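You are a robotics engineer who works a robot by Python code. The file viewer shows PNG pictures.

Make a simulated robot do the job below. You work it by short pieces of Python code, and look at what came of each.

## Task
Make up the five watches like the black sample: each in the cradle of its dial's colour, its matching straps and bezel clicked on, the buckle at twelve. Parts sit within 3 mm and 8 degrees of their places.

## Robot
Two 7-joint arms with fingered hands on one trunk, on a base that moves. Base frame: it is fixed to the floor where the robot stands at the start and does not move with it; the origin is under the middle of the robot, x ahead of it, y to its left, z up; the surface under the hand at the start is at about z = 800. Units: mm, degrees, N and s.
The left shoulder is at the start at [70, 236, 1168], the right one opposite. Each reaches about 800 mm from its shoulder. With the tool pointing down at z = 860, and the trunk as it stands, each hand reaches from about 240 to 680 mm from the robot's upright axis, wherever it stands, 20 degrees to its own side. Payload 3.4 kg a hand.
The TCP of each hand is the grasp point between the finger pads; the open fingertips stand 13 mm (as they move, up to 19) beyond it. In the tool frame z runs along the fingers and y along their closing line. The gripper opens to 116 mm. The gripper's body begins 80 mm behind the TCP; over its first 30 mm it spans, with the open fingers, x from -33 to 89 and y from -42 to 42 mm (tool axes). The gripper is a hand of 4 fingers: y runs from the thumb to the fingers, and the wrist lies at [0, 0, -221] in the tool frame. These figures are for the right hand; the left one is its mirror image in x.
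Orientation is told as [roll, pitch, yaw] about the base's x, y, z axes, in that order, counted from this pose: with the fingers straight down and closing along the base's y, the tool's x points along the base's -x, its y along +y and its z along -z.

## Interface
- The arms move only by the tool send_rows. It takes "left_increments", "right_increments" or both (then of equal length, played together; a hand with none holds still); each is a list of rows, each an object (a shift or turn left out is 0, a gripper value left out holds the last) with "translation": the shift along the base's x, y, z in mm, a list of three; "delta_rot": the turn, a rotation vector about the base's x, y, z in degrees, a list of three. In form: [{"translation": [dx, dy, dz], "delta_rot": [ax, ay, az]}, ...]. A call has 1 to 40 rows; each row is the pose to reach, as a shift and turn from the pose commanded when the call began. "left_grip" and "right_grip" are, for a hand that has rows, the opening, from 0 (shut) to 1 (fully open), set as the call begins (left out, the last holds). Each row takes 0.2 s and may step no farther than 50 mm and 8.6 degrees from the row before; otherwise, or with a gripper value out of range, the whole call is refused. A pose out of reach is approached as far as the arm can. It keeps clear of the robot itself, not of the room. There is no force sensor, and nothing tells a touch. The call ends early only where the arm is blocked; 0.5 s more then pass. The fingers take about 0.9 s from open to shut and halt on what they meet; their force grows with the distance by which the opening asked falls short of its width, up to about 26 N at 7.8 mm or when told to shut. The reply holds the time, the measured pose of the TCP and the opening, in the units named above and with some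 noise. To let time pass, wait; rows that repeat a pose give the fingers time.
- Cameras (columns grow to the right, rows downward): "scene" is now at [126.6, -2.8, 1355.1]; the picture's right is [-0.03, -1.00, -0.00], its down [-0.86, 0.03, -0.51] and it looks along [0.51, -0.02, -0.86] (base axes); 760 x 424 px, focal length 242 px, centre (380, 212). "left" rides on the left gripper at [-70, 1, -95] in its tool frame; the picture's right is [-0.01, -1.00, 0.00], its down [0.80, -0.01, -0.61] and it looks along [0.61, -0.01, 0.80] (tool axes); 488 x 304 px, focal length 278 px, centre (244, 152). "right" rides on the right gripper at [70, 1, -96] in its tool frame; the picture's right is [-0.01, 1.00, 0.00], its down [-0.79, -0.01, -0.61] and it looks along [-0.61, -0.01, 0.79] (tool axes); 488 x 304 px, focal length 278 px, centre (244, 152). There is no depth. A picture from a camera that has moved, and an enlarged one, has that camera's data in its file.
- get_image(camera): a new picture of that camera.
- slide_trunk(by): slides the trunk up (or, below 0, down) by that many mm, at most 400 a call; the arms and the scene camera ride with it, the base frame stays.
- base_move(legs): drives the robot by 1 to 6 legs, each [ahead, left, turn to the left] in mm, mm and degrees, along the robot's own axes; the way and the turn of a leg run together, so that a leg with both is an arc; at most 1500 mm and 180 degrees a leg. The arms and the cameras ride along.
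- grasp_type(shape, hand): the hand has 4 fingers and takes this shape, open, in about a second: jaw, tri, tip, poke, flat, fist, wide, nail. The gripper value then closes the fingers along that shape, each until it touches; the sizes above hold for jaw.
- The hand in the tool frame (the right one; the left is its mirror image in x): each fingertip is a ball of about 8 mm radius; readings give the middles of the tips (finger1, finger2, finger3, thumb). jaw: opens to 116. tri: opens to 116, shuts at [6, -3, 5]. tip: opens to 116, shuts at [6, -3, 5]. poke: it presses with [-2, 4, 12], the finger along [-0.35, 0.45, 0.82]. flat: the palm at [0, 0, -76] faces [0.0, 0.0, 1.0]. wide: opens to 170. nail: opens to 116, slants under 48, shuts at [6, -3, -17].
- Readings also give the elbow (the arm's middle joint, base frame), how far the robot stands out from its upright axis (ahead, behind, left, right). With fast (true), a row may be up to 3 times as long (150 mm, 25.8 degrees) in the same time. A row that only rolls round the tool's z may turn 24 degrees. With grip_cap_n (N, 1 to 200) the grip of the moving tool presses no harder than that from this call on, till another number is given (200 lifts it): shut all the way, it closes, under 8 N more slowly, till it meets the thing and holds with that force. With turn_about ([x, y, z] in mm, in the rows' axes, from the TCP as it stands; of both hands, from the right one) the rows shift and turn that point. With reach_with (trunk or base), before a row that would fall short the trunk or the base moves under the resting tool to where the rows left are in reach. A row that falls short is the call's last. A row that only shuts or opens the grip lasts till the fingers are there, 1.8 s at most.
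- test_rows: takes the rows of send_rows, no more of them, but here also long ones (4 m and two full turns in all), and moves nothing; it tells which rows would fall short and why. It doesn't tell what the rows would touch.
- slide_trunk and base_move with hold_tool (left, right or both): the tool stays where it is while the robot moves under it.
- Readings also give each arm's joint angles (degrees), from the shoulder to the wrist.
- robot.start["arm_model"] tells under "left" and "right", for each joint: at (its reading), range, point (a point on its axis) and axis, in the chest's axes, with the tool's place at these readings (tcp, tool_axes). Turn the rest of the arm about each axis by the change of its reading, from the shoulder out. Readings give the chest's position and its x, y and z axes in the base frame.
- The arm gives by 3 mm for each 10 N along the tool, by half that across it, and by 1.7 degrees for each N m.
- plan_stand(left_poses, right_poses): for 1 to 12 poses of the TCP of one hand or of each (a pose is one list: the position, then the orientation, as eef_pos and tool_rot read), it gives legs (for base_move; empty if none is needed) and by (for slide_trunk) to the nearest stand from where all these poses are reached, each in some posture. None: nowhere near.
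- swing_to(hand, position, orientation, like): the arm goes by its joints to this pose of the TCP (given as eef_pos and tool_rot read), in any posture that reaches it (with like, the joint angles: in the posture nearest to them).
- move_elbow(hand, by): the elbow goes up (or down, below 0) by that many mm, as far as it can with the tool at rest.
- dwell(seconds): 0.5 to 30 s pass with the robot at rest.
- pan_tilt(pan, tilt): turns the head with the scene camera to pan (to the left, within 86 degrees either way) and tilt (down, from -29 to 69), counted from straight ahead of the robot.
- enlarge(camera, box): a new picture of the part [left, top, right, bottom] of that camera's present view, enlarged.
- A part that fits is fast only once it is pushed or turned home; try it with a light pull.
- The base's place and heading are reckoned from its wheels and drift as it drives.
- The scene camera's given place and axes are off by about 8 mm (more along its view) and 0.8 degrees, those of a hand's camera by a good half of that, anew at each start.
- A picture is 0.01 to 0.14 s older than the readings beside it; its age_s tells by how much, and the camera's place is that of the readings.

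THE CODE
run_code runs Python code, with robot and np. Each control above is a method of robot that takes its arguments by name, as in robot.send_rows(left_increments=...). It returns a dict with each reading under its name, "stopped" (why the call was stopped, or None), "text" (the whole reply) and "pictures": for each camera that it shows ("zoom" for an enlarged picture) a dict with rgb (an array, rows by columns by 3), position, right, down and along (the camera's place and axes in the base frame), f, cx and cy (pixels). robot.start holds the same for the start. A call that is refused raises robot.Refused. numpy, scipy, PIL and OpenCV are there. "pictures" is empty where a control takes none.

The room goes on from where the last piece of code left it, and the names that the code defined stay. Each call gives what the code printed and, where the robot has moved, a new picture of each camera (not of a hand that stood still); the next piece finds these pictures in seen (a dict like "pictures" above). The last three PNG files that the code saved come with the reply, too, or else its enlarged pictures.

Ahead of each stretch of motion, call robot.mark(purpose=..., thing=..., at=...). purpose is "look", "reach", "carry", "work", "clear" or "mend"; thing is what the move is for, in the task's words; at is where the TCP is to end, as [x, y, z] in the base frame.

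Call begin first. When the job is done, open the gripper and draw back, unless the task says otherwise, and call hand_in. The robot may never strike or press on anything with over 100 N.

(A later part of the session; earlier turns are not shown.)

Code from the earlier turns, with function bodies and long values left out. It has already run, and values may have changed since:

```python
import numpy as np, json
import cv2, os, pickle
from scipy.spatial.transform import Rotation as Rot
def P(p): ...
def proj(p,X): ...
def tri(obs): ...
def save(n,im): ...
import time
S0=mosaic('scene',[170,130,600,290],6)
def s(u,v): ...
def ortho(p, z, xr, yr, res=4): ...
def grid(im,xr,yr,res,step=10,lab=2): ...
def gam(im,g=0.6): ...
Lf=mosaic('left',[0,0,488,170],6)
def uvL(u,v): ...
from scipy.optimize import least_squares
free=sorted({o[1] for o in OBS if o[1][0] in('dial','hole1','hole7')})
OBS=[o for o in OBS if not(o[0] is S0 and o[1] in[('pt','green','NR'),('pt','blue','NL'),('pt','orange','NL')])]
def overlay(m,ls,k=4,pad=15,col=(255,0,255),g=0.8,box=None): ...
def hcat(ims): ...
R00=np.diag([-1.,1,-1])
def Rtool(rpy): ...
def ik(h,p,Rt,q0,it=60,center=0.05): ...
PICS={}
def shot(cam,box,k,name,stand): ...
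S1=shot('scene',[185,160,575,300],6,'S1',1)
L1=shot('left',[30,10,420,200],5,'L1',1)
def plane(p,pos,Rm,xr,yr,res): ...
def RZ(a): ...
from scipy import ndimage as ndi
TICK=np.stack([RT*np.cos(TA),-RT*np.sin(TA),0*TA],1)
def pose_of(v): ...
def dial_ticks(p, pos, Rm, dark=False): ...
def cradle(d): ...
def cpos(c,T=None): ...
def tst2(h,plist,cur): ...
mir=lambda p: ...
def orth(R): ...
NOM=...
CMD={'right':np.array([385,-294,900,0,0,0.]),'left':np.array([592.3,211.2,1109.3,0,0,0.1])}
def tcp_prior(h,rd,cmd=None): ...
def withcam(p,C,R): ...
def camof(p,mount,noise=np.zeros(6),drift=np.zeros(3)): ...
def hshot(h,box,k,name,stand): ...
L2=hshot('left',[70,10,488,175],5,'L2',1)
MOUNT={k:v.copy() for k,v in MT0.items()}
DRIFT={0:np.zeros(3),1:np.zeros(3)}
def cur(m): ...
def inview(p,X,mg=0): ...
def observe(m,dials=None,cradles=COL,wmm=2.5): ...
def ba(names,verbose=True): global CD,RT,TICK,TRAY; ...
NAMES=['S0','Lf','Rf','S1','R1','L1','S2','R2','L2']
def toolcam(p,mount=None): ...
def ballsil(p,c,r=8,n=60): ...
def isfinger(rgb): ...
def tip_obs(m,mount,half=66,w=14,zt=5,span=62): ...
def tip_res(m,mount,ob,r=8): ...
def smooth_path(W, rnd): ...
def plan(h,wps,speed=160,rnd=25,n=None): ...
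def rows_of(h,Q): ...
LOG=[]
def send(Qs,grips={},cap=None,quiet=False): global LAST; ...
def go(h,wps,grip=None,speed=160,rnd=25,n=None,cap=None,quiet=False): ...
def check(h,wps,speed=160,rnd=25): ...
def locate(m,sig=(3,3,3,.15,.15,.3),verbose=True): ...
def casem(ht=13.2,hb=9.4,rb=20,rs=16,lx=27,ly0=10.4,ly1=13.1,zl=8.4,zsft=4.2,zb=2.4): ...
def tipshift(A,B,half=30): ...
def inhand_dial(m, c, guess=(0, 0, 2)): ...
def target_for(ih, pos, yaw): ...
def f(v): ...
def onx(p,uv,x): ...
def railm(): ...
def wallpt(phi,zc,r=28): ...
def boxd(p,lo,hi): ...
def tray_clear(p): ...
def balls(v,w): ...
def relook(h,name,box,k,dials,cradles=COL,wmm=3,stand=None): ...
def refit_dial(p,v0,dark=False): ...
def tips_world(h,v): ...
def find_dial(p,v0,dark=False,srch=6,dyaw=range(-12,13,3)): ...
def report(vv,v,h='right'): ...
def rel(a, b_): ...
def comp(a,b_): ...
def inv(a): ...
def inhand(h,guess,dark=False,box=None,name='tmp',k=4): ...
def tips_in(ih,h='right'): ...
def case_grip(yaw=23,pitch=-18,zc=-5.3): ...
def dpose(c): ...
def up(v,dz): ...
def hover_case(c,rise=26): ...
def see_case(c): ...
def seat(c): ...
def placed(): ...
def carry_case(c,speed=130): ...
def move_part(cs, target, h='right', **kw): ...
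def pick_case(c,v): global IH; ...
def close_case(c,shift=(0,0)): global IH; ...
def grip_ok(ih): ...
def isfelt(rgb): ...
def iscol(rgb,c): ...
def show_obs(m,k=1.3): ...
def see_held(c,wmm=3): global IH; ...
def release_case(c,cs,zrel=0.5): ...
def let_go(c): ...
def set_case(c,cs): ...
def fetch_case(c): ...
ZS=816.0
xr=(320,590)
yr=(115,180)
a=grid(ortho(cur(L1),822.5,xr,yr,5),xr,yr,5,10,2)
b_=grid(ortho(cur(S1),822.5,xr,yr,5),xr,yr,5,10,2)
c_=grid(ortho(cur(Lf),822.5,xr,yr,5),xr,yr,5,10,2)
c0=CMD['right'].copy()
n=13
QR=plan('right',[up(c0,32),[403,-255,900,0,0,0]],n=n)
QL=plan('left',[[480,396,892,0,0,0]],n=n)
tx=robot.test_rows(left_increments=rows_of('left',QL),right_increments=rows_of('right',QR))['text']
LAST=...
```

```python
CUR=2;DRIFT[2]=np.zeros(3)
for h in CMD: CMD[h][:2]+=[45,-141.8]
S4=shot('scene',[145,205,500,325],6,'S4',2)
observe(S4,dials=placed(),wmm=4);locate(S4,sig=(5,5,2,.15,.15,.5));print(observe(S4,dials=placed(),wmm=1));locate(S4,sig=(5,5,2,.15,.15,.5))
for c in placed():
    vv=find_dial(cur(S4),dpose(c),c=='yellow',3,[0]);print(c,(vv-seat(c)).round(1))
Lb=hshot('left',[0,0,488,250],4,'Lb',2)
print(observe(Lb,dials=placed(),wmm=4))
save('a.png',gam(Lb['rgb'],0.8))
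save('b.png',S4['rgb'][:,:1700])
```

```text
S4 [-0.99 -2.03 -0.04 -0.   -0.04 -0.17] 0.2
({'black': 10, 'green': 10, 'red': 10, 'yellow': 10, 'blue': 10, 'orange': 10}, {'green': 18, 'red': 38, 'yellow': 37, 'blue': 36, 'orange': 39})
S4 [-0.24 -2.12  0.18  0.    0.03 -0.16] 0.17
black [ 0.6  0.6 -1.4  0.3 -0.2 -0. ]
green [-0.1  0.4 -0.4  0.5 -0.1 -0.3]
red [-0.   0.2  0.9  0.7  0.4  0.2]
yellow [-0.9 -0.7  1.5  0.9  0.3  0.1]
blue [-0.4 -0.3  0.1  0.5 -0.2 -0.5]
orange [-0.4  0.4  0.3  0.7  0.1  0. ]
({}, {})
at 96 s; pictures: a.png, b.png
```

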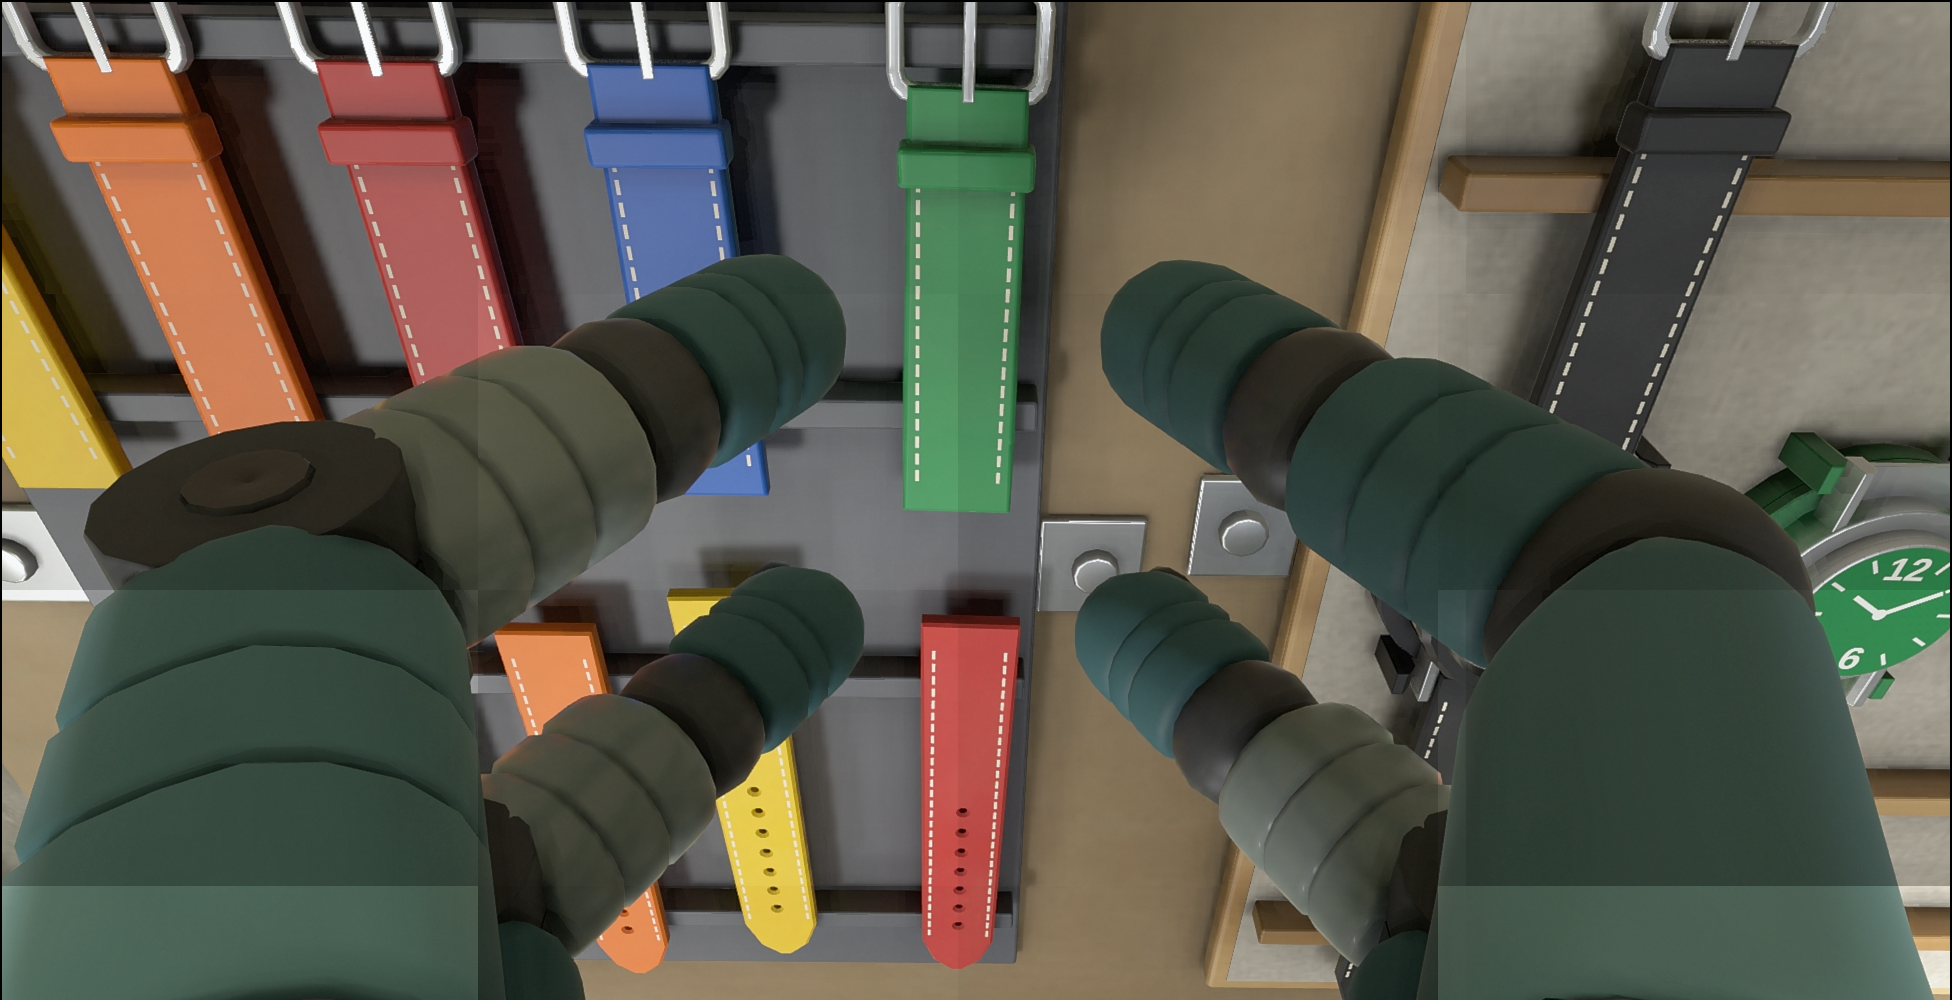

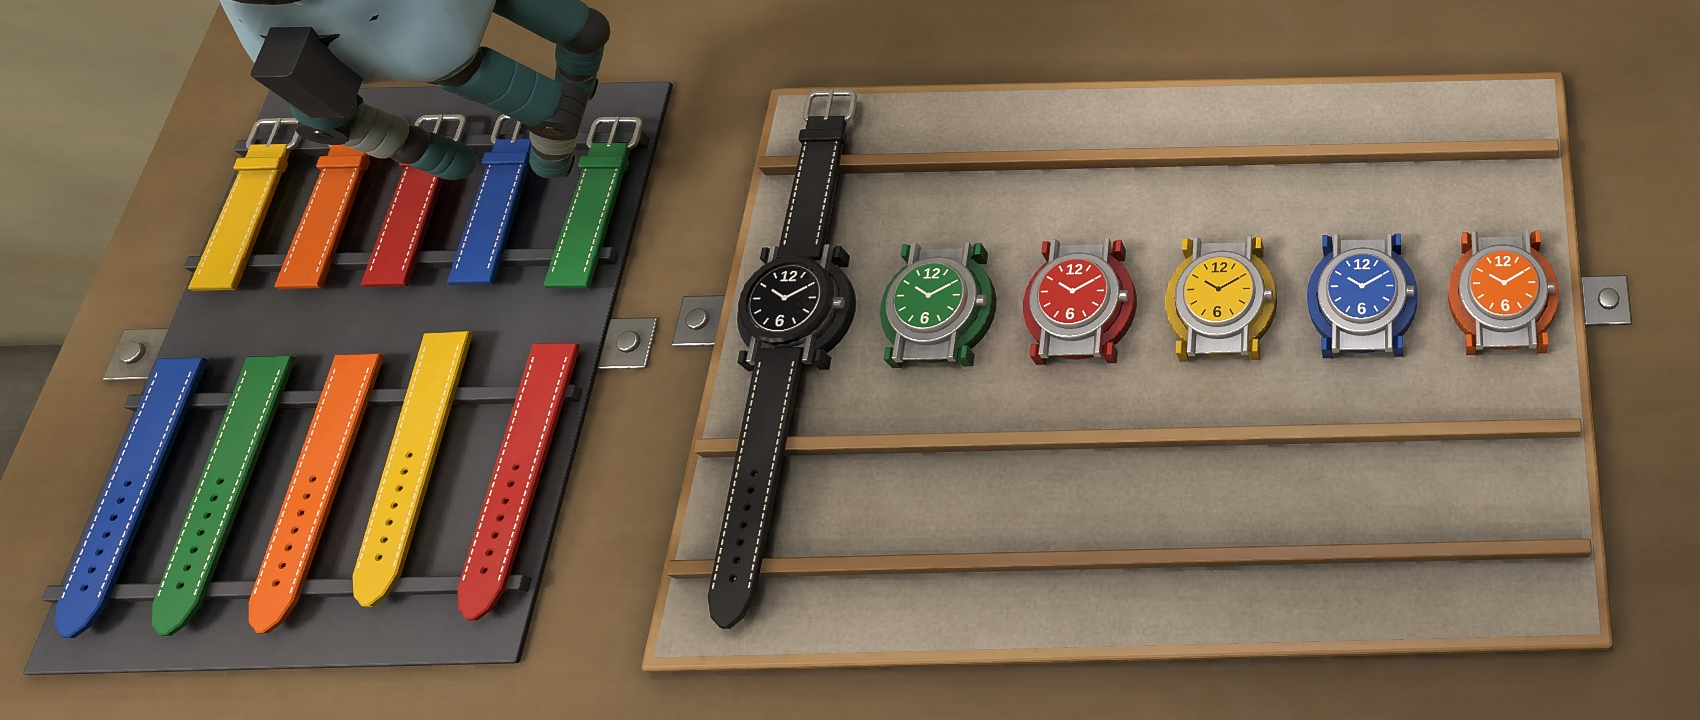

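```python
th=S4['noise'][5];Cs=P(S4)[0];dd=Cs+S4['noise'][:3]-RZ(th)@Cs;DRIFT[2]=np.array([dd[0],dd[1],th]);S4['noise']=S4['noise']*[0,0,1,1,1,0];print(DRIFT[2])
def tomap(v):
    d=DRIFT[CUR];return np.r_[RZ(d[2])@np.array(v[:3])+[d[0],d[1],0],v[3],v[4],v[5]+d[2]]
for h in CMD: CMD[h]=tomap(CMD[h])
def tcp_prior(h,rd,cmd=None):
    v=tomap(np.r_[rd[h+'_eef_pos'],rd[h+'_tool_rot']]);return v if cmd is None else 0.5*(v+cmd)
def hshot(h,box,k,name,stand=None):
    m=shot(h,box,k,name,1);m['tcp']=tcp_prior(h,LAST,CMD[h]);return m
def rows_of(h,Q):
    R0_=Rot.from_euler('xyz',CMD[h][3:],degrees=True);B=RZ(-DRIFT[CUR][2])
    return [{'translation':[float(x) for x in B@(q[:3]-CMD[h][:3])],'delta_rot':[float(x) for x in B@np.degrees((Rot.from_euler('xyz',q[3:],degrees=True)*R0_.inv()).as_rotvec())]} for q in Q]
def send(Qs,grips={},cap=None,quiet=False):
    global LAST
    kw={}
    for h,Q in Qs.items():
        kw[h+'_increments']=rows_of(h,Q)
        if grips.get(h) is not None: kw[h+'_grip']=float(np.clip(grips[h]/116,0,1))
    if cap is not None: kw['grip_cap_n']=cap
    r_=robot.send_rows(**kw);LAST=r_
    for h,Q in Qs.items():
        CMD[h]=np.array(Q[-1],float);e=tcp_prior(h,r_)-CMD[h];LOG.append((h,CMD[h].copy(),e,r_[h+'_width']))
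        if not quiet: print(h,'t',r_['t'],'cmd',CMD[h].round(1),'err',e.round(1),'w',r_[h+'_width'],'tips',r_[h+'_fingertips'])
    if r_['stopped']: print('STOPPED',r_['text'])
    return r_
Lb['tcp']=tcp_prior('left',LAST,CMD['left']);Lb['stand']=1
def dash_blobs(p,v,xr,res=12):
    ps_,R_=pose_of(v);im=plane(p,ps_,R_,xr,(-12,12),res).astype(np.float32);g=im.min(2)
    g=g-cv2.medianBlur(g.astype(np.uint8),25);n0,n1=g.shape
    yy,xx=np.mgrid[:n0,:n1];X=xr[1]-(yy+.5)/res;Y=12-(xx+.5)/res
    band=(abs(Y)>5.5)&(abs(Y)<8.7);hi=np.percentile(g[band],95);lb,n=ndi.label((g>0.6*hi)&band);out=[]
    for i in range(1,n+1):
        mk=lb==i;a=mk.sum()/res**2
        if 0.5<a<3: out.append((X[mk].mean(),Y[mk].mean(),np.ptp(X[mk]),a))
    return np.array(out),im
for m,v,xr in((L1,[482.5,336.2,816,0,0,0],(-2,75)),(L1,[482.5,297.2,816,0,0,0],(-2,75)),(Lb,[479.3,252.6,816,0,0,-1.4],(-2,75)),(Lf,[452.2,249.7,816,0,0,-1.7],(-118,2)),(Lf,[449.7,336.3,816,0,0,0],(-118,2)),(Lf,[445.5,146.4,822.6,0,0,-0.1],(-118,2))):
    bl,im=dash_blobs(cur(m),v,xr)
    for sg in(1,-1):
        q=bl[bl[:,1]*sg>0];q=q[np.argsort(abs(q[:,0]))];print(m['id'],len(q),'x',q[:,0].round(2)[[0,1,2,-3,-2,-1]],'y',q[:,1].round(2)[[0,1,len(q)//2,-2,-1]],'len',np.median(q[:,2]).round(2),'pitch',np.median(abs(np.diff(q[:,0]))).round(3))
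save('a.png',hcat([dash_blobs(cur(Lb),[479.3,252.6,816,0,0,-1.4],(-4,90))[1].astype(np.uint8),dash_blobs(cur(L1),[482.5,297.2,816,0,0,0],(-4,90))[1].astype(np.uint8),dash_blobs(cur(Lf),[452.2,249.7,816,0,0,-1.7],(-118,4))[1].astype(np.uint8)]))
```

```text
[ 0.11171958 -1.43398973 -0.1618637 ]
L1 15 x [ 7.06 10.49 13.86 47.94 51.36 54.71] y [7.19 7.18 7.13 7.07 7.06] len 2.25 pitch 3.41
L1 15 x [ 7.05 10.43 13.8  47.89 51.3  54.65] y [-7.4  -7.4  -7.46 -7.51 -7.52] len 2.25 pitch 3.399
L1 15 x [ 7.   10.44 13.79 47.77 51.21 54.58] y [7.2  7.2  7.15 7.09 7.09] len 2.25 pitch 3.39
L1 15 x [ 6.99 10.34 13.74 47.76 51.18 54.6 ] y [-7.38 -7.4  -7.45 -7.51 -7.51] len 2.25 pitch 3.415
Lb 15 x [ 7.74 11.15 14.57 48.68 52.03 55.46] y [8.48 8.5  8.49 8.46 8.46] len 2.25 pitch 3.413
Lb 16 x [ 7.69 11.18 14.59 52.03 55.42 71.63] y [-5.88 -5.9  -5.92 -5.93 -7.8 ] len 2.25 pitch 3.408
Lf 28 x [ -7.9  -11.31 -14.72 -93.11 -96.52 -99.92] y [7.47 7.46 7.36 7.28 7.27] len 2.25 pitch 3.407
Lf 28 x [ -7.86 -11.31 -14.69 -93.1  -96.47 -99.88] y [-7.13 -7.15 -7.25 -7.34 -7.34] len 2.25 pitch 3.409
Lf 28 x [  -8.2   -11.63  -14.98  -93.42  -96.77 -100.2 ] y [7.26 7.29 7.42 7.56 7.58] len 2.21 pitch 3.414
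Lf 28 x [  -8.22  -11.66  -15.05  -93.42  -96.81 -100.27] y [-7.33 -7.32 -7.18 -7.04 -7.02] len 2.25 pitch 3.405
Lf 28 x [ -7.91 -11.28 -14.72 -93.09 -96.46 -99.89] y [7.1  7.11 7.11 7.11 7.1 ] len 2.25 pitch 3.4
Lf 28 x [ -7.93 -11.3  -14.69 -93.13 -96.48 -99.98] y [-7.5  -7.5  -7.5  -7.52 -7.51] len 2.25 pitch 3.406
at 96 s; pictures: a.png
```

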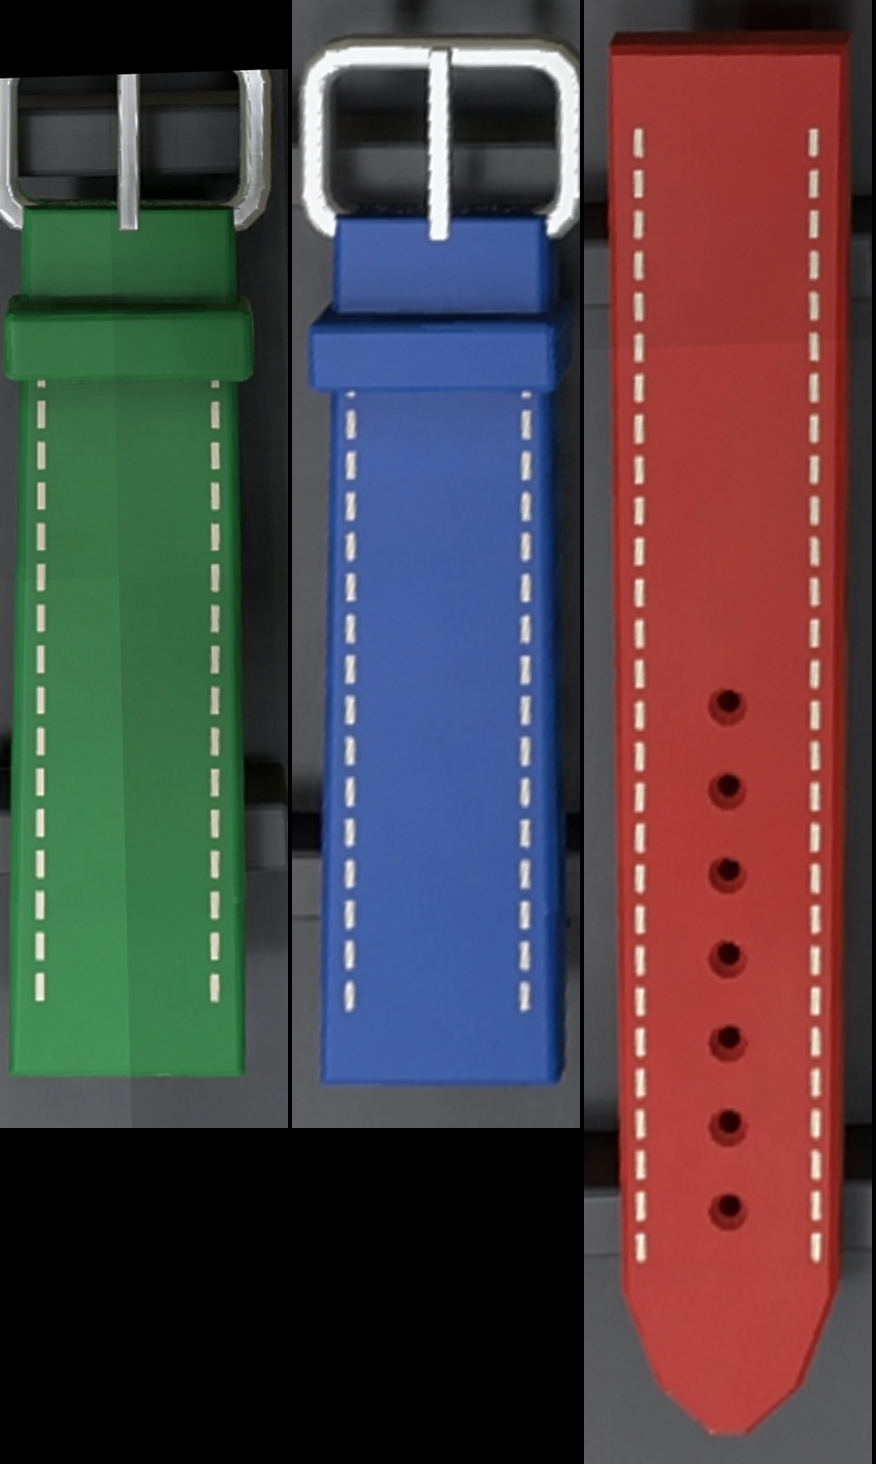

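```python
DP=3.404
DASH={'B':np.array([[7.3+DP*i,sy*7.3,0] for i in range(15) for sy in(1,-1)]),'L':np.array([[-7.3-DP*i,sy*7.3,0] for i in range(28) for sy in(1,-1)])}
def strap_img(p,v,kind,res,mg):
    xr=(-mg,60+mg) if kind=='B' else(-104-mg,mg);yr=(-9-mg,9+mg);ps_,R_=pose_of(v)
    im=plane(p,ps_,R_,xr,yr,res);g=im.min(2);k_=int(2.2*res)|1
    g=g.astype(np.float32)-cv2.medianBlur(g,k_);yy,xx=np.mgrid[:g.shape[0],:g.shape[1]]
    return g,xr[1]-(yy+.5)/res,yr[1]-(xx+.5)/res
def strap_coarse(p,v,kind,srch=4,dyaw=(-2,-1,0,1,2)):
    res=6;best=None;sg=1 if kind=='B' else -1
    for dy in dyaw:
        v2=comp(v,[0,0,0,0,0,dy]);g,X,Y=strap_img(p,v2,kind,res,srch);g=np.clip(g,0,40)
        n=srch*res;Xi,Yi=X[n:-n,n:-n],Y[n:-n,n:-n];T=np.zeros(Xi.shape,np.float32)
        for i,d in enumerate(DASH[kind]): T+=((abs(Xi-d[0])<1.15)&(abs(Yi-d[1])<0.45))*(2.5 if i<2 else 1)
        T-=1.2*((abs(abs(Yi)-7.3)<0.45)&(T==0)&(sg*Xi>6))+2.5*((abs(abs(Yi)-7.3)<0.45)&(sg*Xi<6))
        r_=cv2.matchTemplate(g,cv2.GaussianBlur(T.astype(np.float32),(0,0),1.0),cv2.TM_CCORR);i,j=np.unravel_index(r_.argmax(),r_.shape)
        if best is None or r_[i,j]>best[0]: best=(r_[i,j],comp(v2,[srch-i/res,srch-j/res,0,0,0,0]))
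    return best[1]
def strap_dashes(p,v,kind):
    res=12;g,X,Y=strap_img(p,v,kind,res,2);ps_,R_=pose_of(v);out=[]
    for i,d in enumerate(DASH[kind]):
        r0=int((X[0,0]-d[0])*res);c0=int((Y[0,0]-d[1])*res);sl=(slice(max(0,r0-36),r0+36),slice(max(0,c0-26),c0+26))
        gg,XX,YY=g[sl],X[sl],Y[sl];c=d[:2].copy();ok=True
        for it in range(3):
            a=XX-c[0];b_=YY-c[1];win=(abs(a)<1.7)&(abs(b_)<1.0)
            if win.sum()<200: ok=False;break
            hi=np.percentile(gg[win],92)
            if hi<14: ok=False;break
            w=np.clip(gg/hi-0.25,0,0.5)*2*win;c=np.array([(w*XX).sum(),(w*YY).sum()])/w.sum()
        if ok:
            ar=w.sum()/res**2;sa=np.sqrt((w*a*a).sum()/w.sum());sb=np.sqrt((w*b_*b_).sum()/w.sum())
            if 0.9<ar<2.6 and 0.57<sa<0.82 and sb<0.36 and np.linalg.norm(c-d[:2])<0.9: out.append((i,proj(p,R_@[c[0],c[1],0]+ps_)))
    return np.array([o[0] for o in out],int),np.array([o[1] for o in out]).reshape(-1,2)
def fit_strap(ps_list,v0,kind,sig=(9,9,.01,.01,.01,9),srch=4,dyaw=(-2,-1,0,1,2),coarse=True):
    if not isinstance(ps_list,list): ps_list=[ps_list]
    v0=np.array(v0,float);v_=strap_coarse(ps_list[0],v0,kind,srch,dyaw) if coarse else v0.copy()
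    for it in range(3):
        obs=[strap_dashes(p,v_,kind) for p in ps_list]
        if len(obs[0][0])<5: return None,obs,9
        def f(z):
            a,R_=pose_of(z);return np.concatenate([((proj(p,DASH[kind][ii]@R_.T+a)-uv)/0.4).ravel() for p,(ii,uv) in zip(ps_list,obs) if len(ii)]+[(z-v0)/np.array(sig)])
        so=least_squares(f,v_,loss='soft_l1',f_scale=2);v_=so.x
    return v_,obs,0.4*np.median(abs(so.fun))
STRAP={('B','green'):[479.0,252.6,816,0,0,-1.4],('B','blue'):[482.2,297.1,816,0,0,0],('B','red'):[482.2,336.1,816,0,0,0],('B','orange'):[482.2,375.1,816,0,0,0],('B','yellow'):[482.2,414,816,0,0,0],
('L','red'):[451.6,249.8,816,0,0,-1.7],('L','yellow'):[458.2,299.9,816,0,0,1.4],('L','orange'):[449,336.3,816,0,0,0],('L','green'):[449,375.2,816,0,0,0],('L','blue'):[449,414,816,0,0,0],
('B','black'):[488,146.3,822.6,0,0,0],('L','black'):[444.9,146.3,822.6,0,0,0]}
t0=time.time()
for k_,v0 in STRAP.items():
    v_,obs,e=fit_strap([cur(m) for m in(S1,S0,L1,L2,Lf)],v0,k_[0],sig=(9,9,9,.01,.3,9),srch=2,dyaw=(0,))
    print(k_,v_.round(2),[len(o[0]) for o in obs],round(e,2));STRAP[k_]=v_
print(time.time()-t0)
for kd in'BL': print(kd,rel(dpose('black'),STRAP[(kd,'black')]).round(2))
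```

```text
('B', 'green') [479.58 252.58 816.86  -0.     0.52  -1.53] [30, 30, 30, 30, 29] 0.1
('B', 'blue') [482.48 296.97 816.62  -0.    -0.18  -0.19] [30, 30, 30, 30, 28] 0.12
('B', 'red') [482.57 335.88 816.62  -0.    -0.14  -0.2 ] [30, 30, 30, 30, 26] 0.14
('B', 'orange') [482.63 374.8  816.61  -0.    -0.1   -0.21] [30, 30, 30, 30, 26] 0.16
('B', 'yellow') [482.71 413.73 816.59  -0.    -0.03  -0.19] [29, 29, 1, 30, 26] 0.22
('L', 'red') [452.01 249.76 816.84  -0.    -0.04  -1.58] [56, 56, 56, 56, 56] 0.11
('L', 'yellow') [458.35 299.58 816.82  -0.    -0.05   1.29] [56, 56, 56, 56, 56] 0.12
('L', 'orange') [449.18 335.92 816.82  -0.    -0.04  -0.18] [56, 56, 56, 56, 56] 0.13
('L', 'green') [449.25 374.86 816.78  -0.    -0.02  -0.18] [56, 56, 56, 56, 46] 0.15
('L', 'blue') [449.33 413.82 816.78  -0.    -0.04  -0.2 ] [56, 56, 12, 56, 8] 0.18
('B', 'black') [487.66 146.21 823.11   0.    -0.14  -0.07] [30, 30, 30, 30, 26] 0.08
('L', 'black') [445.26 146.31 823.31  -0.    -0.01  -0.09] [56, 56, 56, 56, 56] 0.08
22.008930683135986
B [21.2  -0.01 -4.99  0.   -0.14  0.07]
L [-21.21  -0.02  -4.79  -0.    -0.01   0.05]
at 96 s; pictures: none, as the robot has not moved
```

```python
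print('rack corner',tri([(cur(S0),np.array([657,762])*2580/2576),(cur(Lf),uvL(853,625))]))
ZB=814.3   # ball centre height at the rack
D1={k_:(507.9-v_[0] if k_[0]=='B' else {'red':30.8,'yellow':15.5}.get(k_[1],29.4)) for k_,v_ in STRAP.items()}
def strap_grip(key,side=0):
    # TCP pose in the strap's frame
    d=D1[key]+19;return np.array([d if key[0]=='B' else -d,side,ZB+5-816.7,0,0,0])
def flat(v): return np.r_[v[:2],816.7,0,0,v[5]]
def see_strap(key,v0=None,box=(175,0,315,215),k=4,sig=(9,9,9,.1,.15,9),srch=4):
    # the strap as the left camera sees it, in the frame in which the hand is where the readings put it
    m=hshot('left',list(box),k,'T',1);p=cur(m);v0=STRAP[key] if v0 is None else v0
    v_,obs,e=fit_strap(p,v0,key[0],sig=sig,srch=srch)
    im=gam(m['rgb'],0.8).copy()
    if v_ is not None:
        a,R_=pose_of(v_)
        for q in obs[0][1]: cv2.circle(im,tuple(np.round(q).astype(int)),2,(0,0,0),-1)
        cv2.polylines(im,[np.round(proj(p,np.array([[0,9.8,0],[0,-9.8,0]])@R_.T+a)).astype(np.int32)],False,(255,0,255),1)
    save('a.png',im)
    if v_ is None: print('no strap',len(obs[0][0]));return None
    ih=rel(m['tcp'],v_);print(key,'n',len(obs[0][0]),'res',round(e,2),'in hand',ih.round(2));return ih
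key=('B','green');T=comp(flat(STRAP[key]),strap_grip(key));print(T)
robot.mark(purpose='reach',thing='green buckle strap',at=[float(x) for x in T[:3]])
go('left',[up(T,35),up(T,14)],speed=110,rnd=15)
ih=see_strap(key);v=comp(STRAP[key],inv(ih));print('true-cmd',(v-CMD['left']).round(2))
m=hshot('left',[130,50,360,200],4,'LT',1)
ob=tip_obs(m,MOUNT['left'],half=20.1,w=10,span=70)
so=least_squares(lambda z:tip_res(m,np.r_[z[:3],MOUNT['left'][3:]],ob),MOUNT['left'][:3],loss='soft_l1',f_scale=0.2)
print(len(ob),np.std(so.fun).round(2),'camera shift by fingers',(R00@NOM['left'][1]@(so.x[:3]-MOUNT['left'][:3])).round(2))
p=toolcam(m);save('b.png',overlay(p,[ballsil(p,np.array([sx*19,sy*20.1,5.])) for sx in(1,-1) for sy in(1,-1)],1.5,box=[0,0,920,600],g=0.6))
```

```text
rack corner (array([321.73810631, 236.17476671, 803.30574571]), [np.float64(0.4738089519038119), np.float64(0.4738089519037772)])
[526.88314217 251.31662425 819.3          0.           0.          -1.52945105]
left t 97.5 cmd [526.9 251.3 833.3   0.    0.   -1.5] err [-1.1 -1.5  1.   0.   0.3  0.3] w 24.3 tips [[-18.8, 19.5, 4.3], [19.3, 20.2, 5.0], [18.2, -20.1, 5.0], [-19.2, -19.7, 4.9]]
('B', 'green') n 30 res 0.05 in hand [-46.74   1.86 -19.04   0.04   0.47  -0.29]
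true-cmd [-0.59 -1.6   2.55 -0.04  0.05  0.29]
94 0.38 camera shift by fingers [0.36 0.38 1.29]
at 98 s; pictures: scene, left, a.png, b.png
```

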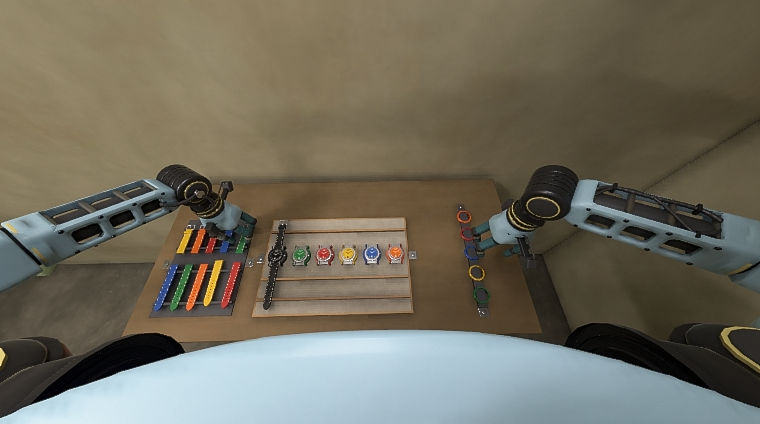

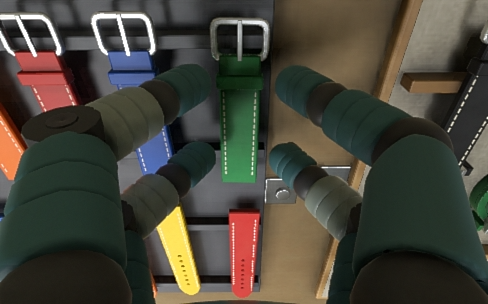

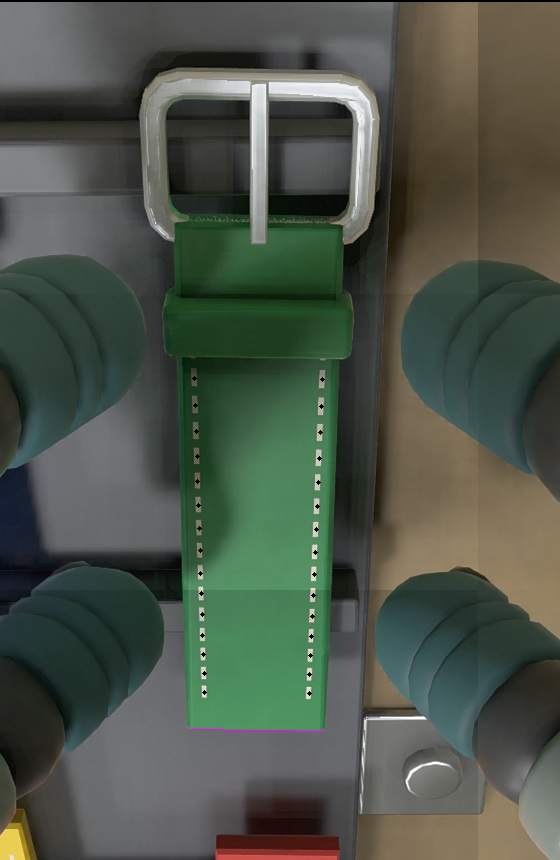

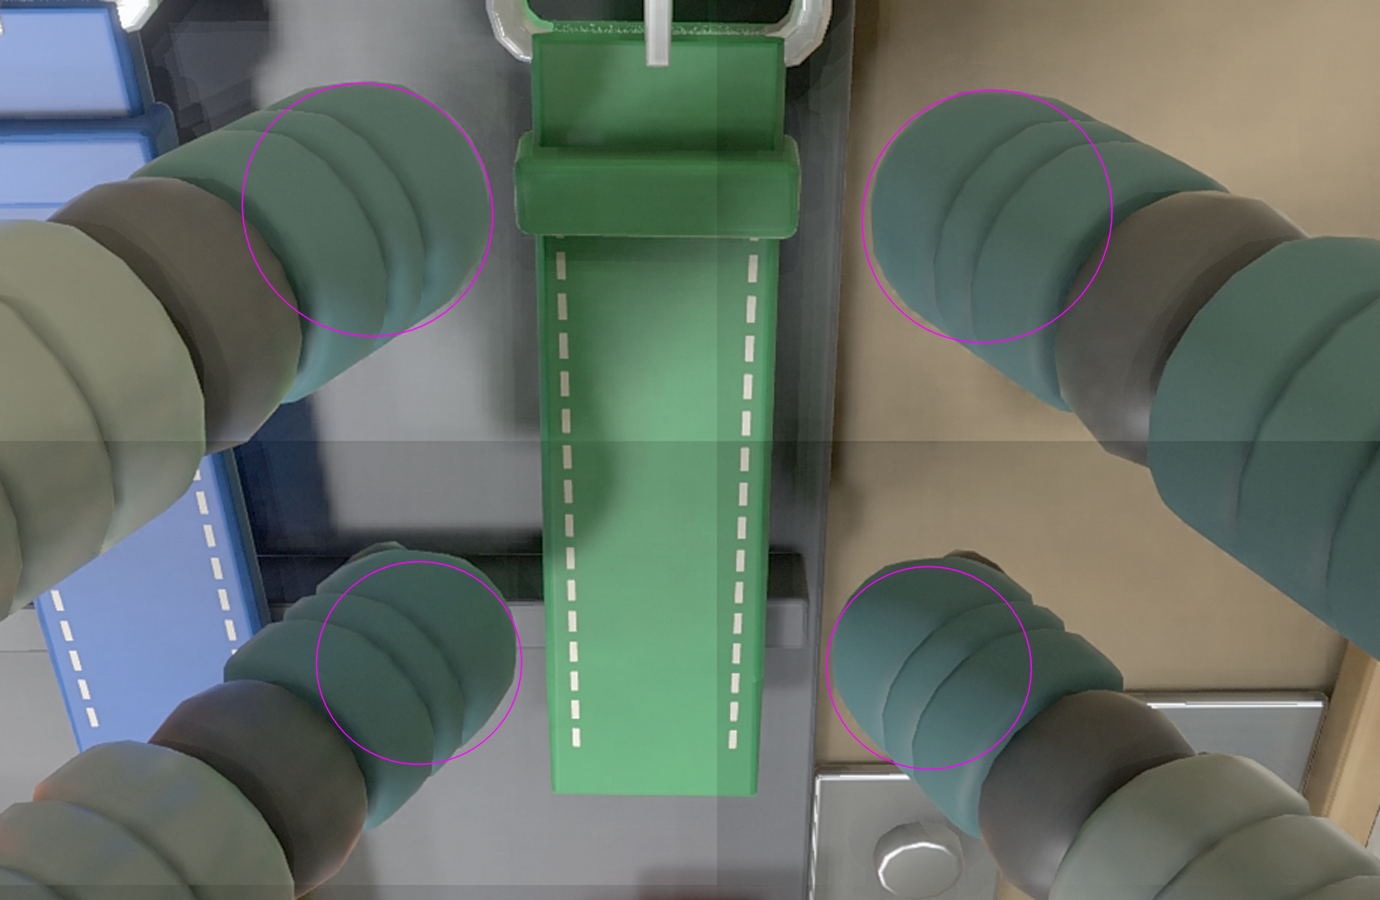

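```python
def tips_on(ih,h='left'):
    a,R_=pose_of(ih);return [tuple(float(x) for x in (R_.T@(R00@np.array(t)-a)).round(1)) for t in LAST[h+'_fingertips']]
off=v-CMD['left'];off[3:]=0
go('left',[up(T-off,9),T-off],speed=45,rnd=3)
ih=see_strap(key);v=comp(STRAP[key],inv(ih));print('true-cmd',(v-CMD['left']).round(2),'true-T',(v-T).round(2));print(tips_on(ih))
```

```text
left t 98.8 cmd [527.5 252.9 816.7   0.    0.   -1.5] err [-0.8 -1.6  0.7  0.   0.2  0.3] w 24.4 tips [[-19.3, 20.5, 3.6], [19.3, 20.2, 5.0], [18.2, -20.1, 5.0], [-19.2, -19.7, 4.9]]
('B', 'green') n 30 res 0.05 in hand [-46.84   0.44  -2.06   0.04   0.57  -0.33]
true-cmd [-1.08 -1.75  2.2  -0.04 -0.04  0.33] true-T [-0.48 -0.15 -0.35 -0.04 -0.04  0.33]
[(66.0, 20.4, -0.9), (27.5, 19.9, -2.7), (28.8, -20.4, -2.6), (66.2, -19.8, -2.2)]
at 99 s; pictures: scene, left, a.png
```

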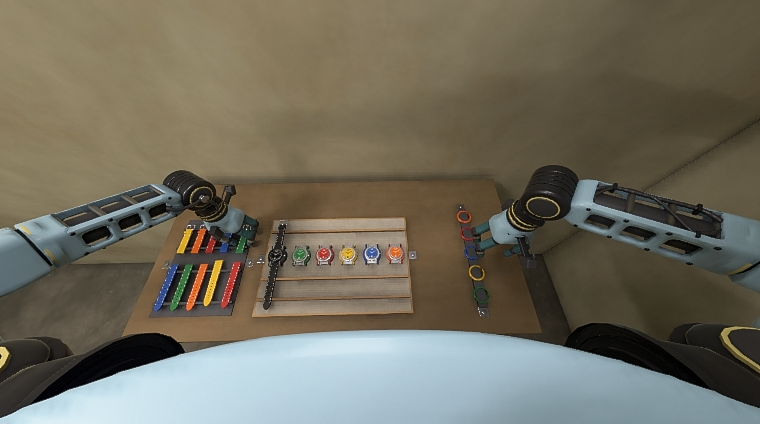

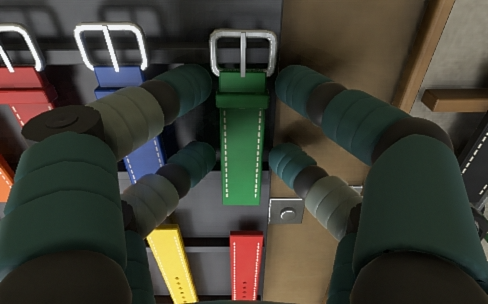

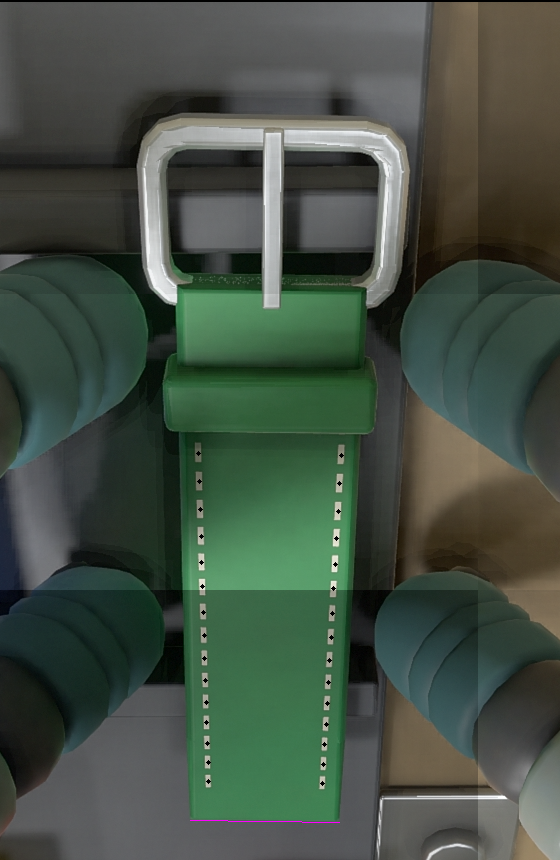

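```python
go('left',[CMD['left']],grip=9,n=1,cap=4)
def held_strap(key,ih0,**kw): return see_strap(key,comp(tcp_prior('left',LAST,CMD['left']),ih0),sig=(9,9,9,3,5,9),srch=2,**kw)
ih=held_strap(key,ih);print(tips_on(ih))
robot.mark(purpose='carry',thing='green buckle strap to the green watch',at=[535,82,826])
go('left',[up(CMD['left'],12)],speed=45)
ih=held_strap(key,ih);print(tips_on(ih))
```

```text
left t 99.9 cmd [527.5 252.9 816.7   0.    0.   -1.5] err [-1.1 -1.1  0.6  0.   0.2  0.3] w 17.5 tips [[-19.2, 18.1, 3.6], [18.6, 16.6, 3.7], [18.6, -15.9, 3.5], [-18.8, -16.4, 5.4]]
('B', 'green') n 30 res 0.04 in hand [-46.1   -0.36  -1.32  -0.14   1.     0.83]
[(65.6, 17.5, -1.1), (27.8, 16.6, -1.9), (27.3, -15.9, -1.7), (64.7, -17.0, -3.0)]
left t 101.1 cmd [527.5 252.9 828.7   0.    0.   -1.5] err [-0.1 -1.1 -0.   0.   0.2  0.3] w 17.3 tips [[-18.8, 18.6, 5.2], [19.5, 16.3, 4.3], [18.6, -15.9, 3.5], [-18.8, -16.4, 5.4]]
('B', 'green') n 30 res 0.04 in hand [-46.11  -0.15  -1.62  -0.87   1.02   0.74]
[(65.2, 17.9, -2.1), (26.9, 16.1, -2.0), (27.3, -16.1, -1.6), (64.8, -17.0, -2.9)]
at 101 s; pictures: scene, left, a.png
```

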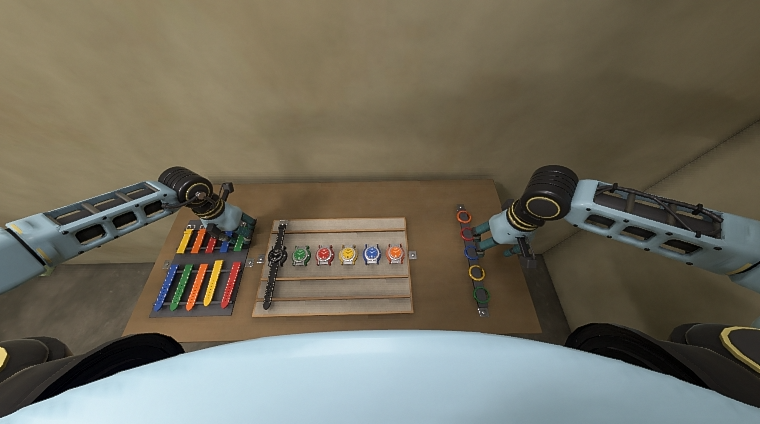

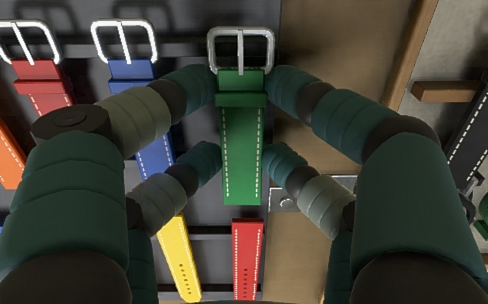

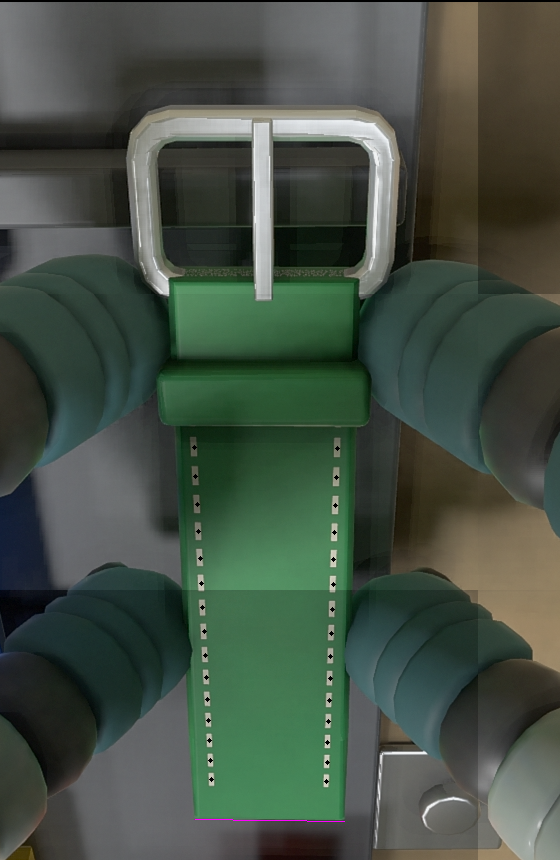

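```python
SEAT={'B':np.array([21.2,0,-4.9,0,0,0]),'L':np.array([-21.2,0,-4.9,0,0,0])}
def strap_seat(key): return comp(dpose(key[1]),SEAT[key[0]])
def dial_in(p,c,sig=(9,9,9,.15,.15,9)):
    v0=dpose(c);dark=c=='yellow'
    v_=find_dial(p,v0,dark,5,[0])
    if v_ is None: return None,0
    v_=np.r_[v_[:3],0,0,v_[5]]
    for it in range(2):
        ob=dial_ticks(p,*pose_of(v_),dark)
        if len(ob)<5: return None,len(ob)
        ii=[o[0] for o in ob];u2=np.array([o[1] for o in ob])
        so=least_squares(lambda z:np.r_[((proj(p,TICK[ii]@pose_of(z)[1].T+z[:3])-u2)/0.4).ravel(),(z-v0)/np.array(sig)],v_,loss='soft_l1',f_scale=2);v_=so.x
    return v_,len(ob)
def see_fit(key,ih0,held=True,k=4):
    # strap against its case, both from one picture of the left camera
    global IHS
    box=[185,60,305,304] if key[0]=='B' else [180,0,310,270]
    m=hshot('left',box,k,'F',1);p=cur(m)
    v0=comp(m['tcp'],ih0)
    v_,obs,e=fit_strap(p,v0,key[0],sig=(9,9,9,3,5,9),srch=3)
    d,nd=dial_in(p,key[1]);im=gam(m['rgb'],0.75).copy()
    if v_ is not None:
        for q in obs[0][1]: cv2.circle(im,tuple(np.round(q).astype(int)),2,(0,0,0),-1)
        a,R_=pose_of(v_);cv2.polylines(im,[np.round(proj(p,np.array([[0,9.8,0],[0,-9.8,0]])@R_.T+a)).astype(np.int32)],False,(255,0,255),1)
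    if d is not None:
        a,R_=pose_of(d)
        for q in proj(p,TICK@R_.T+a): cv2.circle(im,tuple(np.round(q).astype(int)),2,(255,0,255),-1)
    save('a.png',im)
    if v_ is None or d is None: print('fit failed',v_,d,nd);return None
    IHS=rel(m['tcp'],v_);err=rel(comp(d,SEAT[key[0]]),v_);tv=comp(dpose(key[1]),rel(d,m['tcp']))
    print(key,'n',len(obs[0][0]),nd,'ih',IHS.round(2),'| strap-seat',err.round(2),'| true-cmd',(tv-CMD['left']).round(2));return err
def carry_strap(key,ih,hov=9,speed=150):
    S=strap_seat(key);c0=comp(CMD['left'],ih)
    cw=[np.r_[c0[:2],843,c0[3:]],np.r_[S[:2],852,S[3:]],up(S,hov)]
    wp=[comp(x,inv(ih)) for x in cw];wp[-1]=wp[-1]-OFFL;wp[-2][:2]=wp[-1][:2]
    tx=check('left',wp,speed=speed,rnd=16)
    if not tx.startswith('every row'): print(tx);return
    go('left',wp,speed=speed,rnd=16)
    return see_fit(key,ih)
OFFL=np.array([0,0,1.0,0,0,0])
err=carry_strap(key,ih)
```

```text
left t 104.2 cmd [533.5  81.7 833.6   0.9  -1.   -1.2] err [-0.2 -2.8  2.1 -0.2  0.2 -0. ] w 16.9 tips [[-18.8, 18.6, 5.2], [19.5, 16.3, 4.3], [18.6, -15.9, 3.5], [-18.8, -16.4, 5.4]]
('B', 'green') n 30 10 ih [-46.07  -0.14  -1.64  -0.86   1.     0.7 ] | strap-seat [-0.42 -2.1   9.77 -0.09  0.09  0.01] | true-cmd [-0.47 -2.05  1.7  -0.11  0.11  0.06]
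at 104 s; pictures: scene, left, a.png
```

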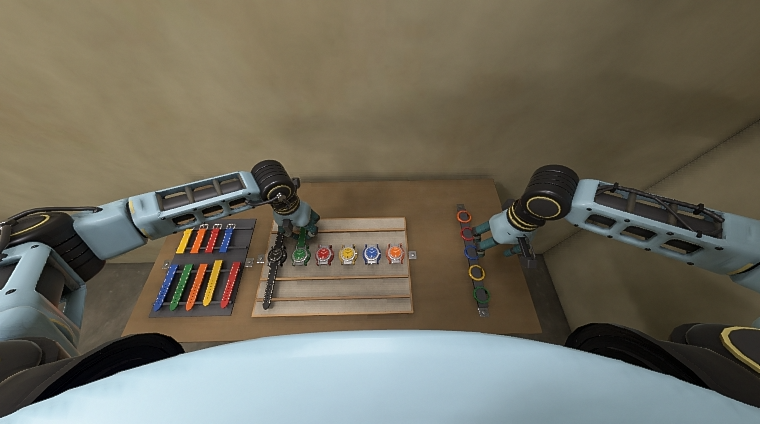

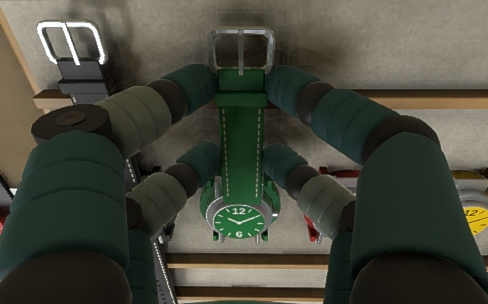

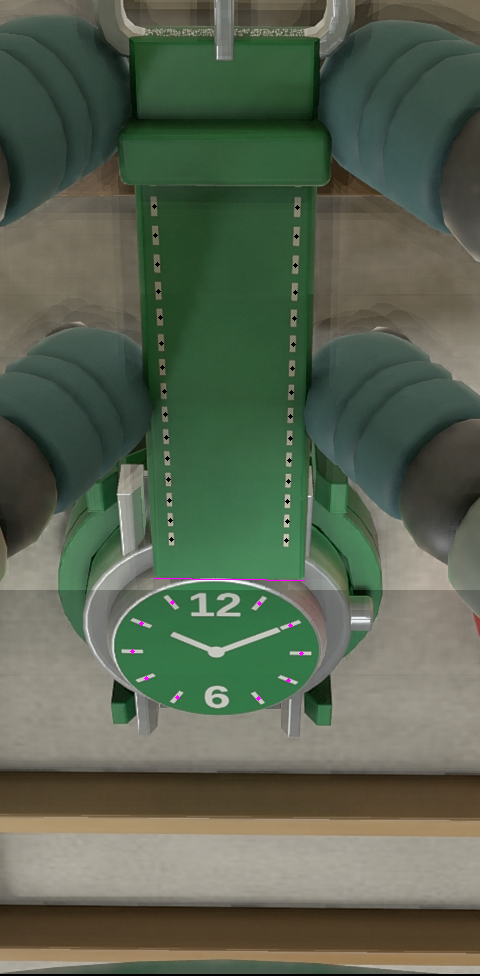

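```python
def nudge(err,z,gain=1.0,aim=0.0,h='left'):
    return CMD[h]+np.r_[-(err[0]-aim)*gain,-err[1]*gain,z-err[2],0,0,0]
go('left',[nudge(err,6.5,0.9,0.2),nudge(err,4.0,0.9,0.2)],speed=30,rnd=1.5)
err=see_fit(key,IHS)
```

```text
left t 105.4 cmd [534.   83.6 827.9   0.9  -1.   -1.2] err [ 0.  -1.2 -0.6 -0.1  0.2 -0. ] w 18.1 tips [[-18.7, 17.5, 4.0], [19.5, 16.3, 4.3], [18.6, -15.9, 3.5], [-18.6, -15.4, 3.9]]
('B', 'green') n 30 10 ih [-46.08  -0.22  -1.6   -0.33   0.85   0.22] | strap-seat [ 0.43  0.73  3.3   0.48 -0.04 -0.58] | true-cmd [-0.14 -1.14  0.96 -0.07  0.12 -0.06]
at 105 s; pictures: scene, left, a.png
```

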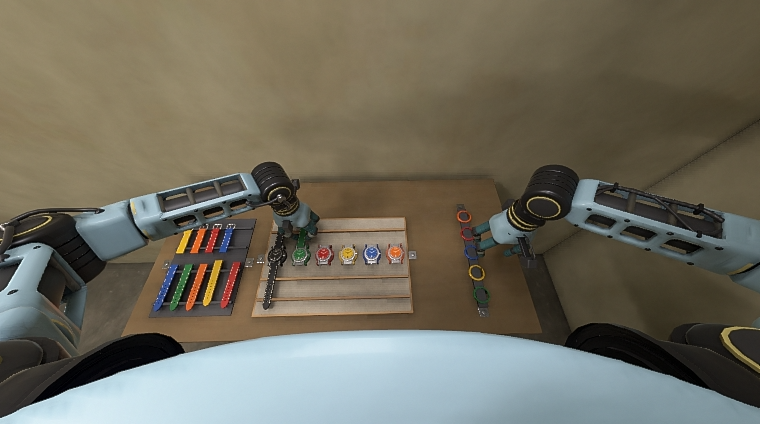

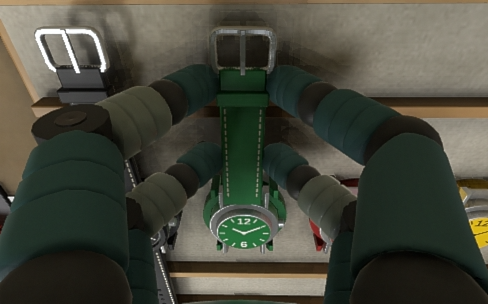

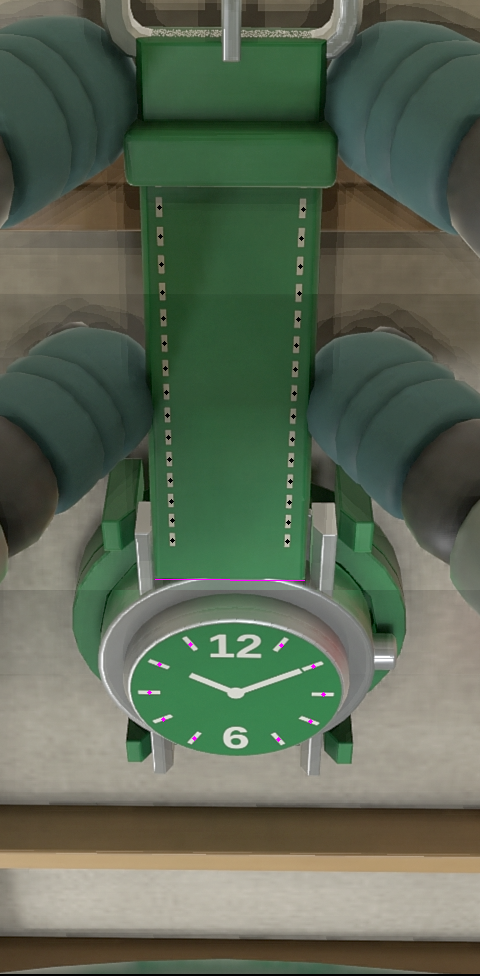

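```python
go('left',[nudge(err,2.0,0.7,0.1),nudge(err,-1.0,0.7,0.1)],speed=25,rnd=1)
err=see_fit(key,IHS)
```

```text
left t 106.2 cmd [533.8  83.1 823.6   0.9  -1.   -1.2] err [-0.1 -1.5  0.3 -0.2  0.2 -0. ] w 18.1 tips [[-18.7, 17.5, 4.0], [19.5, 16.3, 4.3], [18.6, -15.9, 3.5], [-18.6, -15.4, 3.9]]
('B', 'green') n 30 10 ih [-46.11  -0.19  -1.83  -0.33   0.6    0.17] | strap-seat [ 0.56  0.07 -0.13  0.42 -0.3  -0.87] | true-cmd [ 0.23 -1.5   2.06 -0.13  0.11 -0.3 ]
at 106 s; pictures: scene, left, a.png
```

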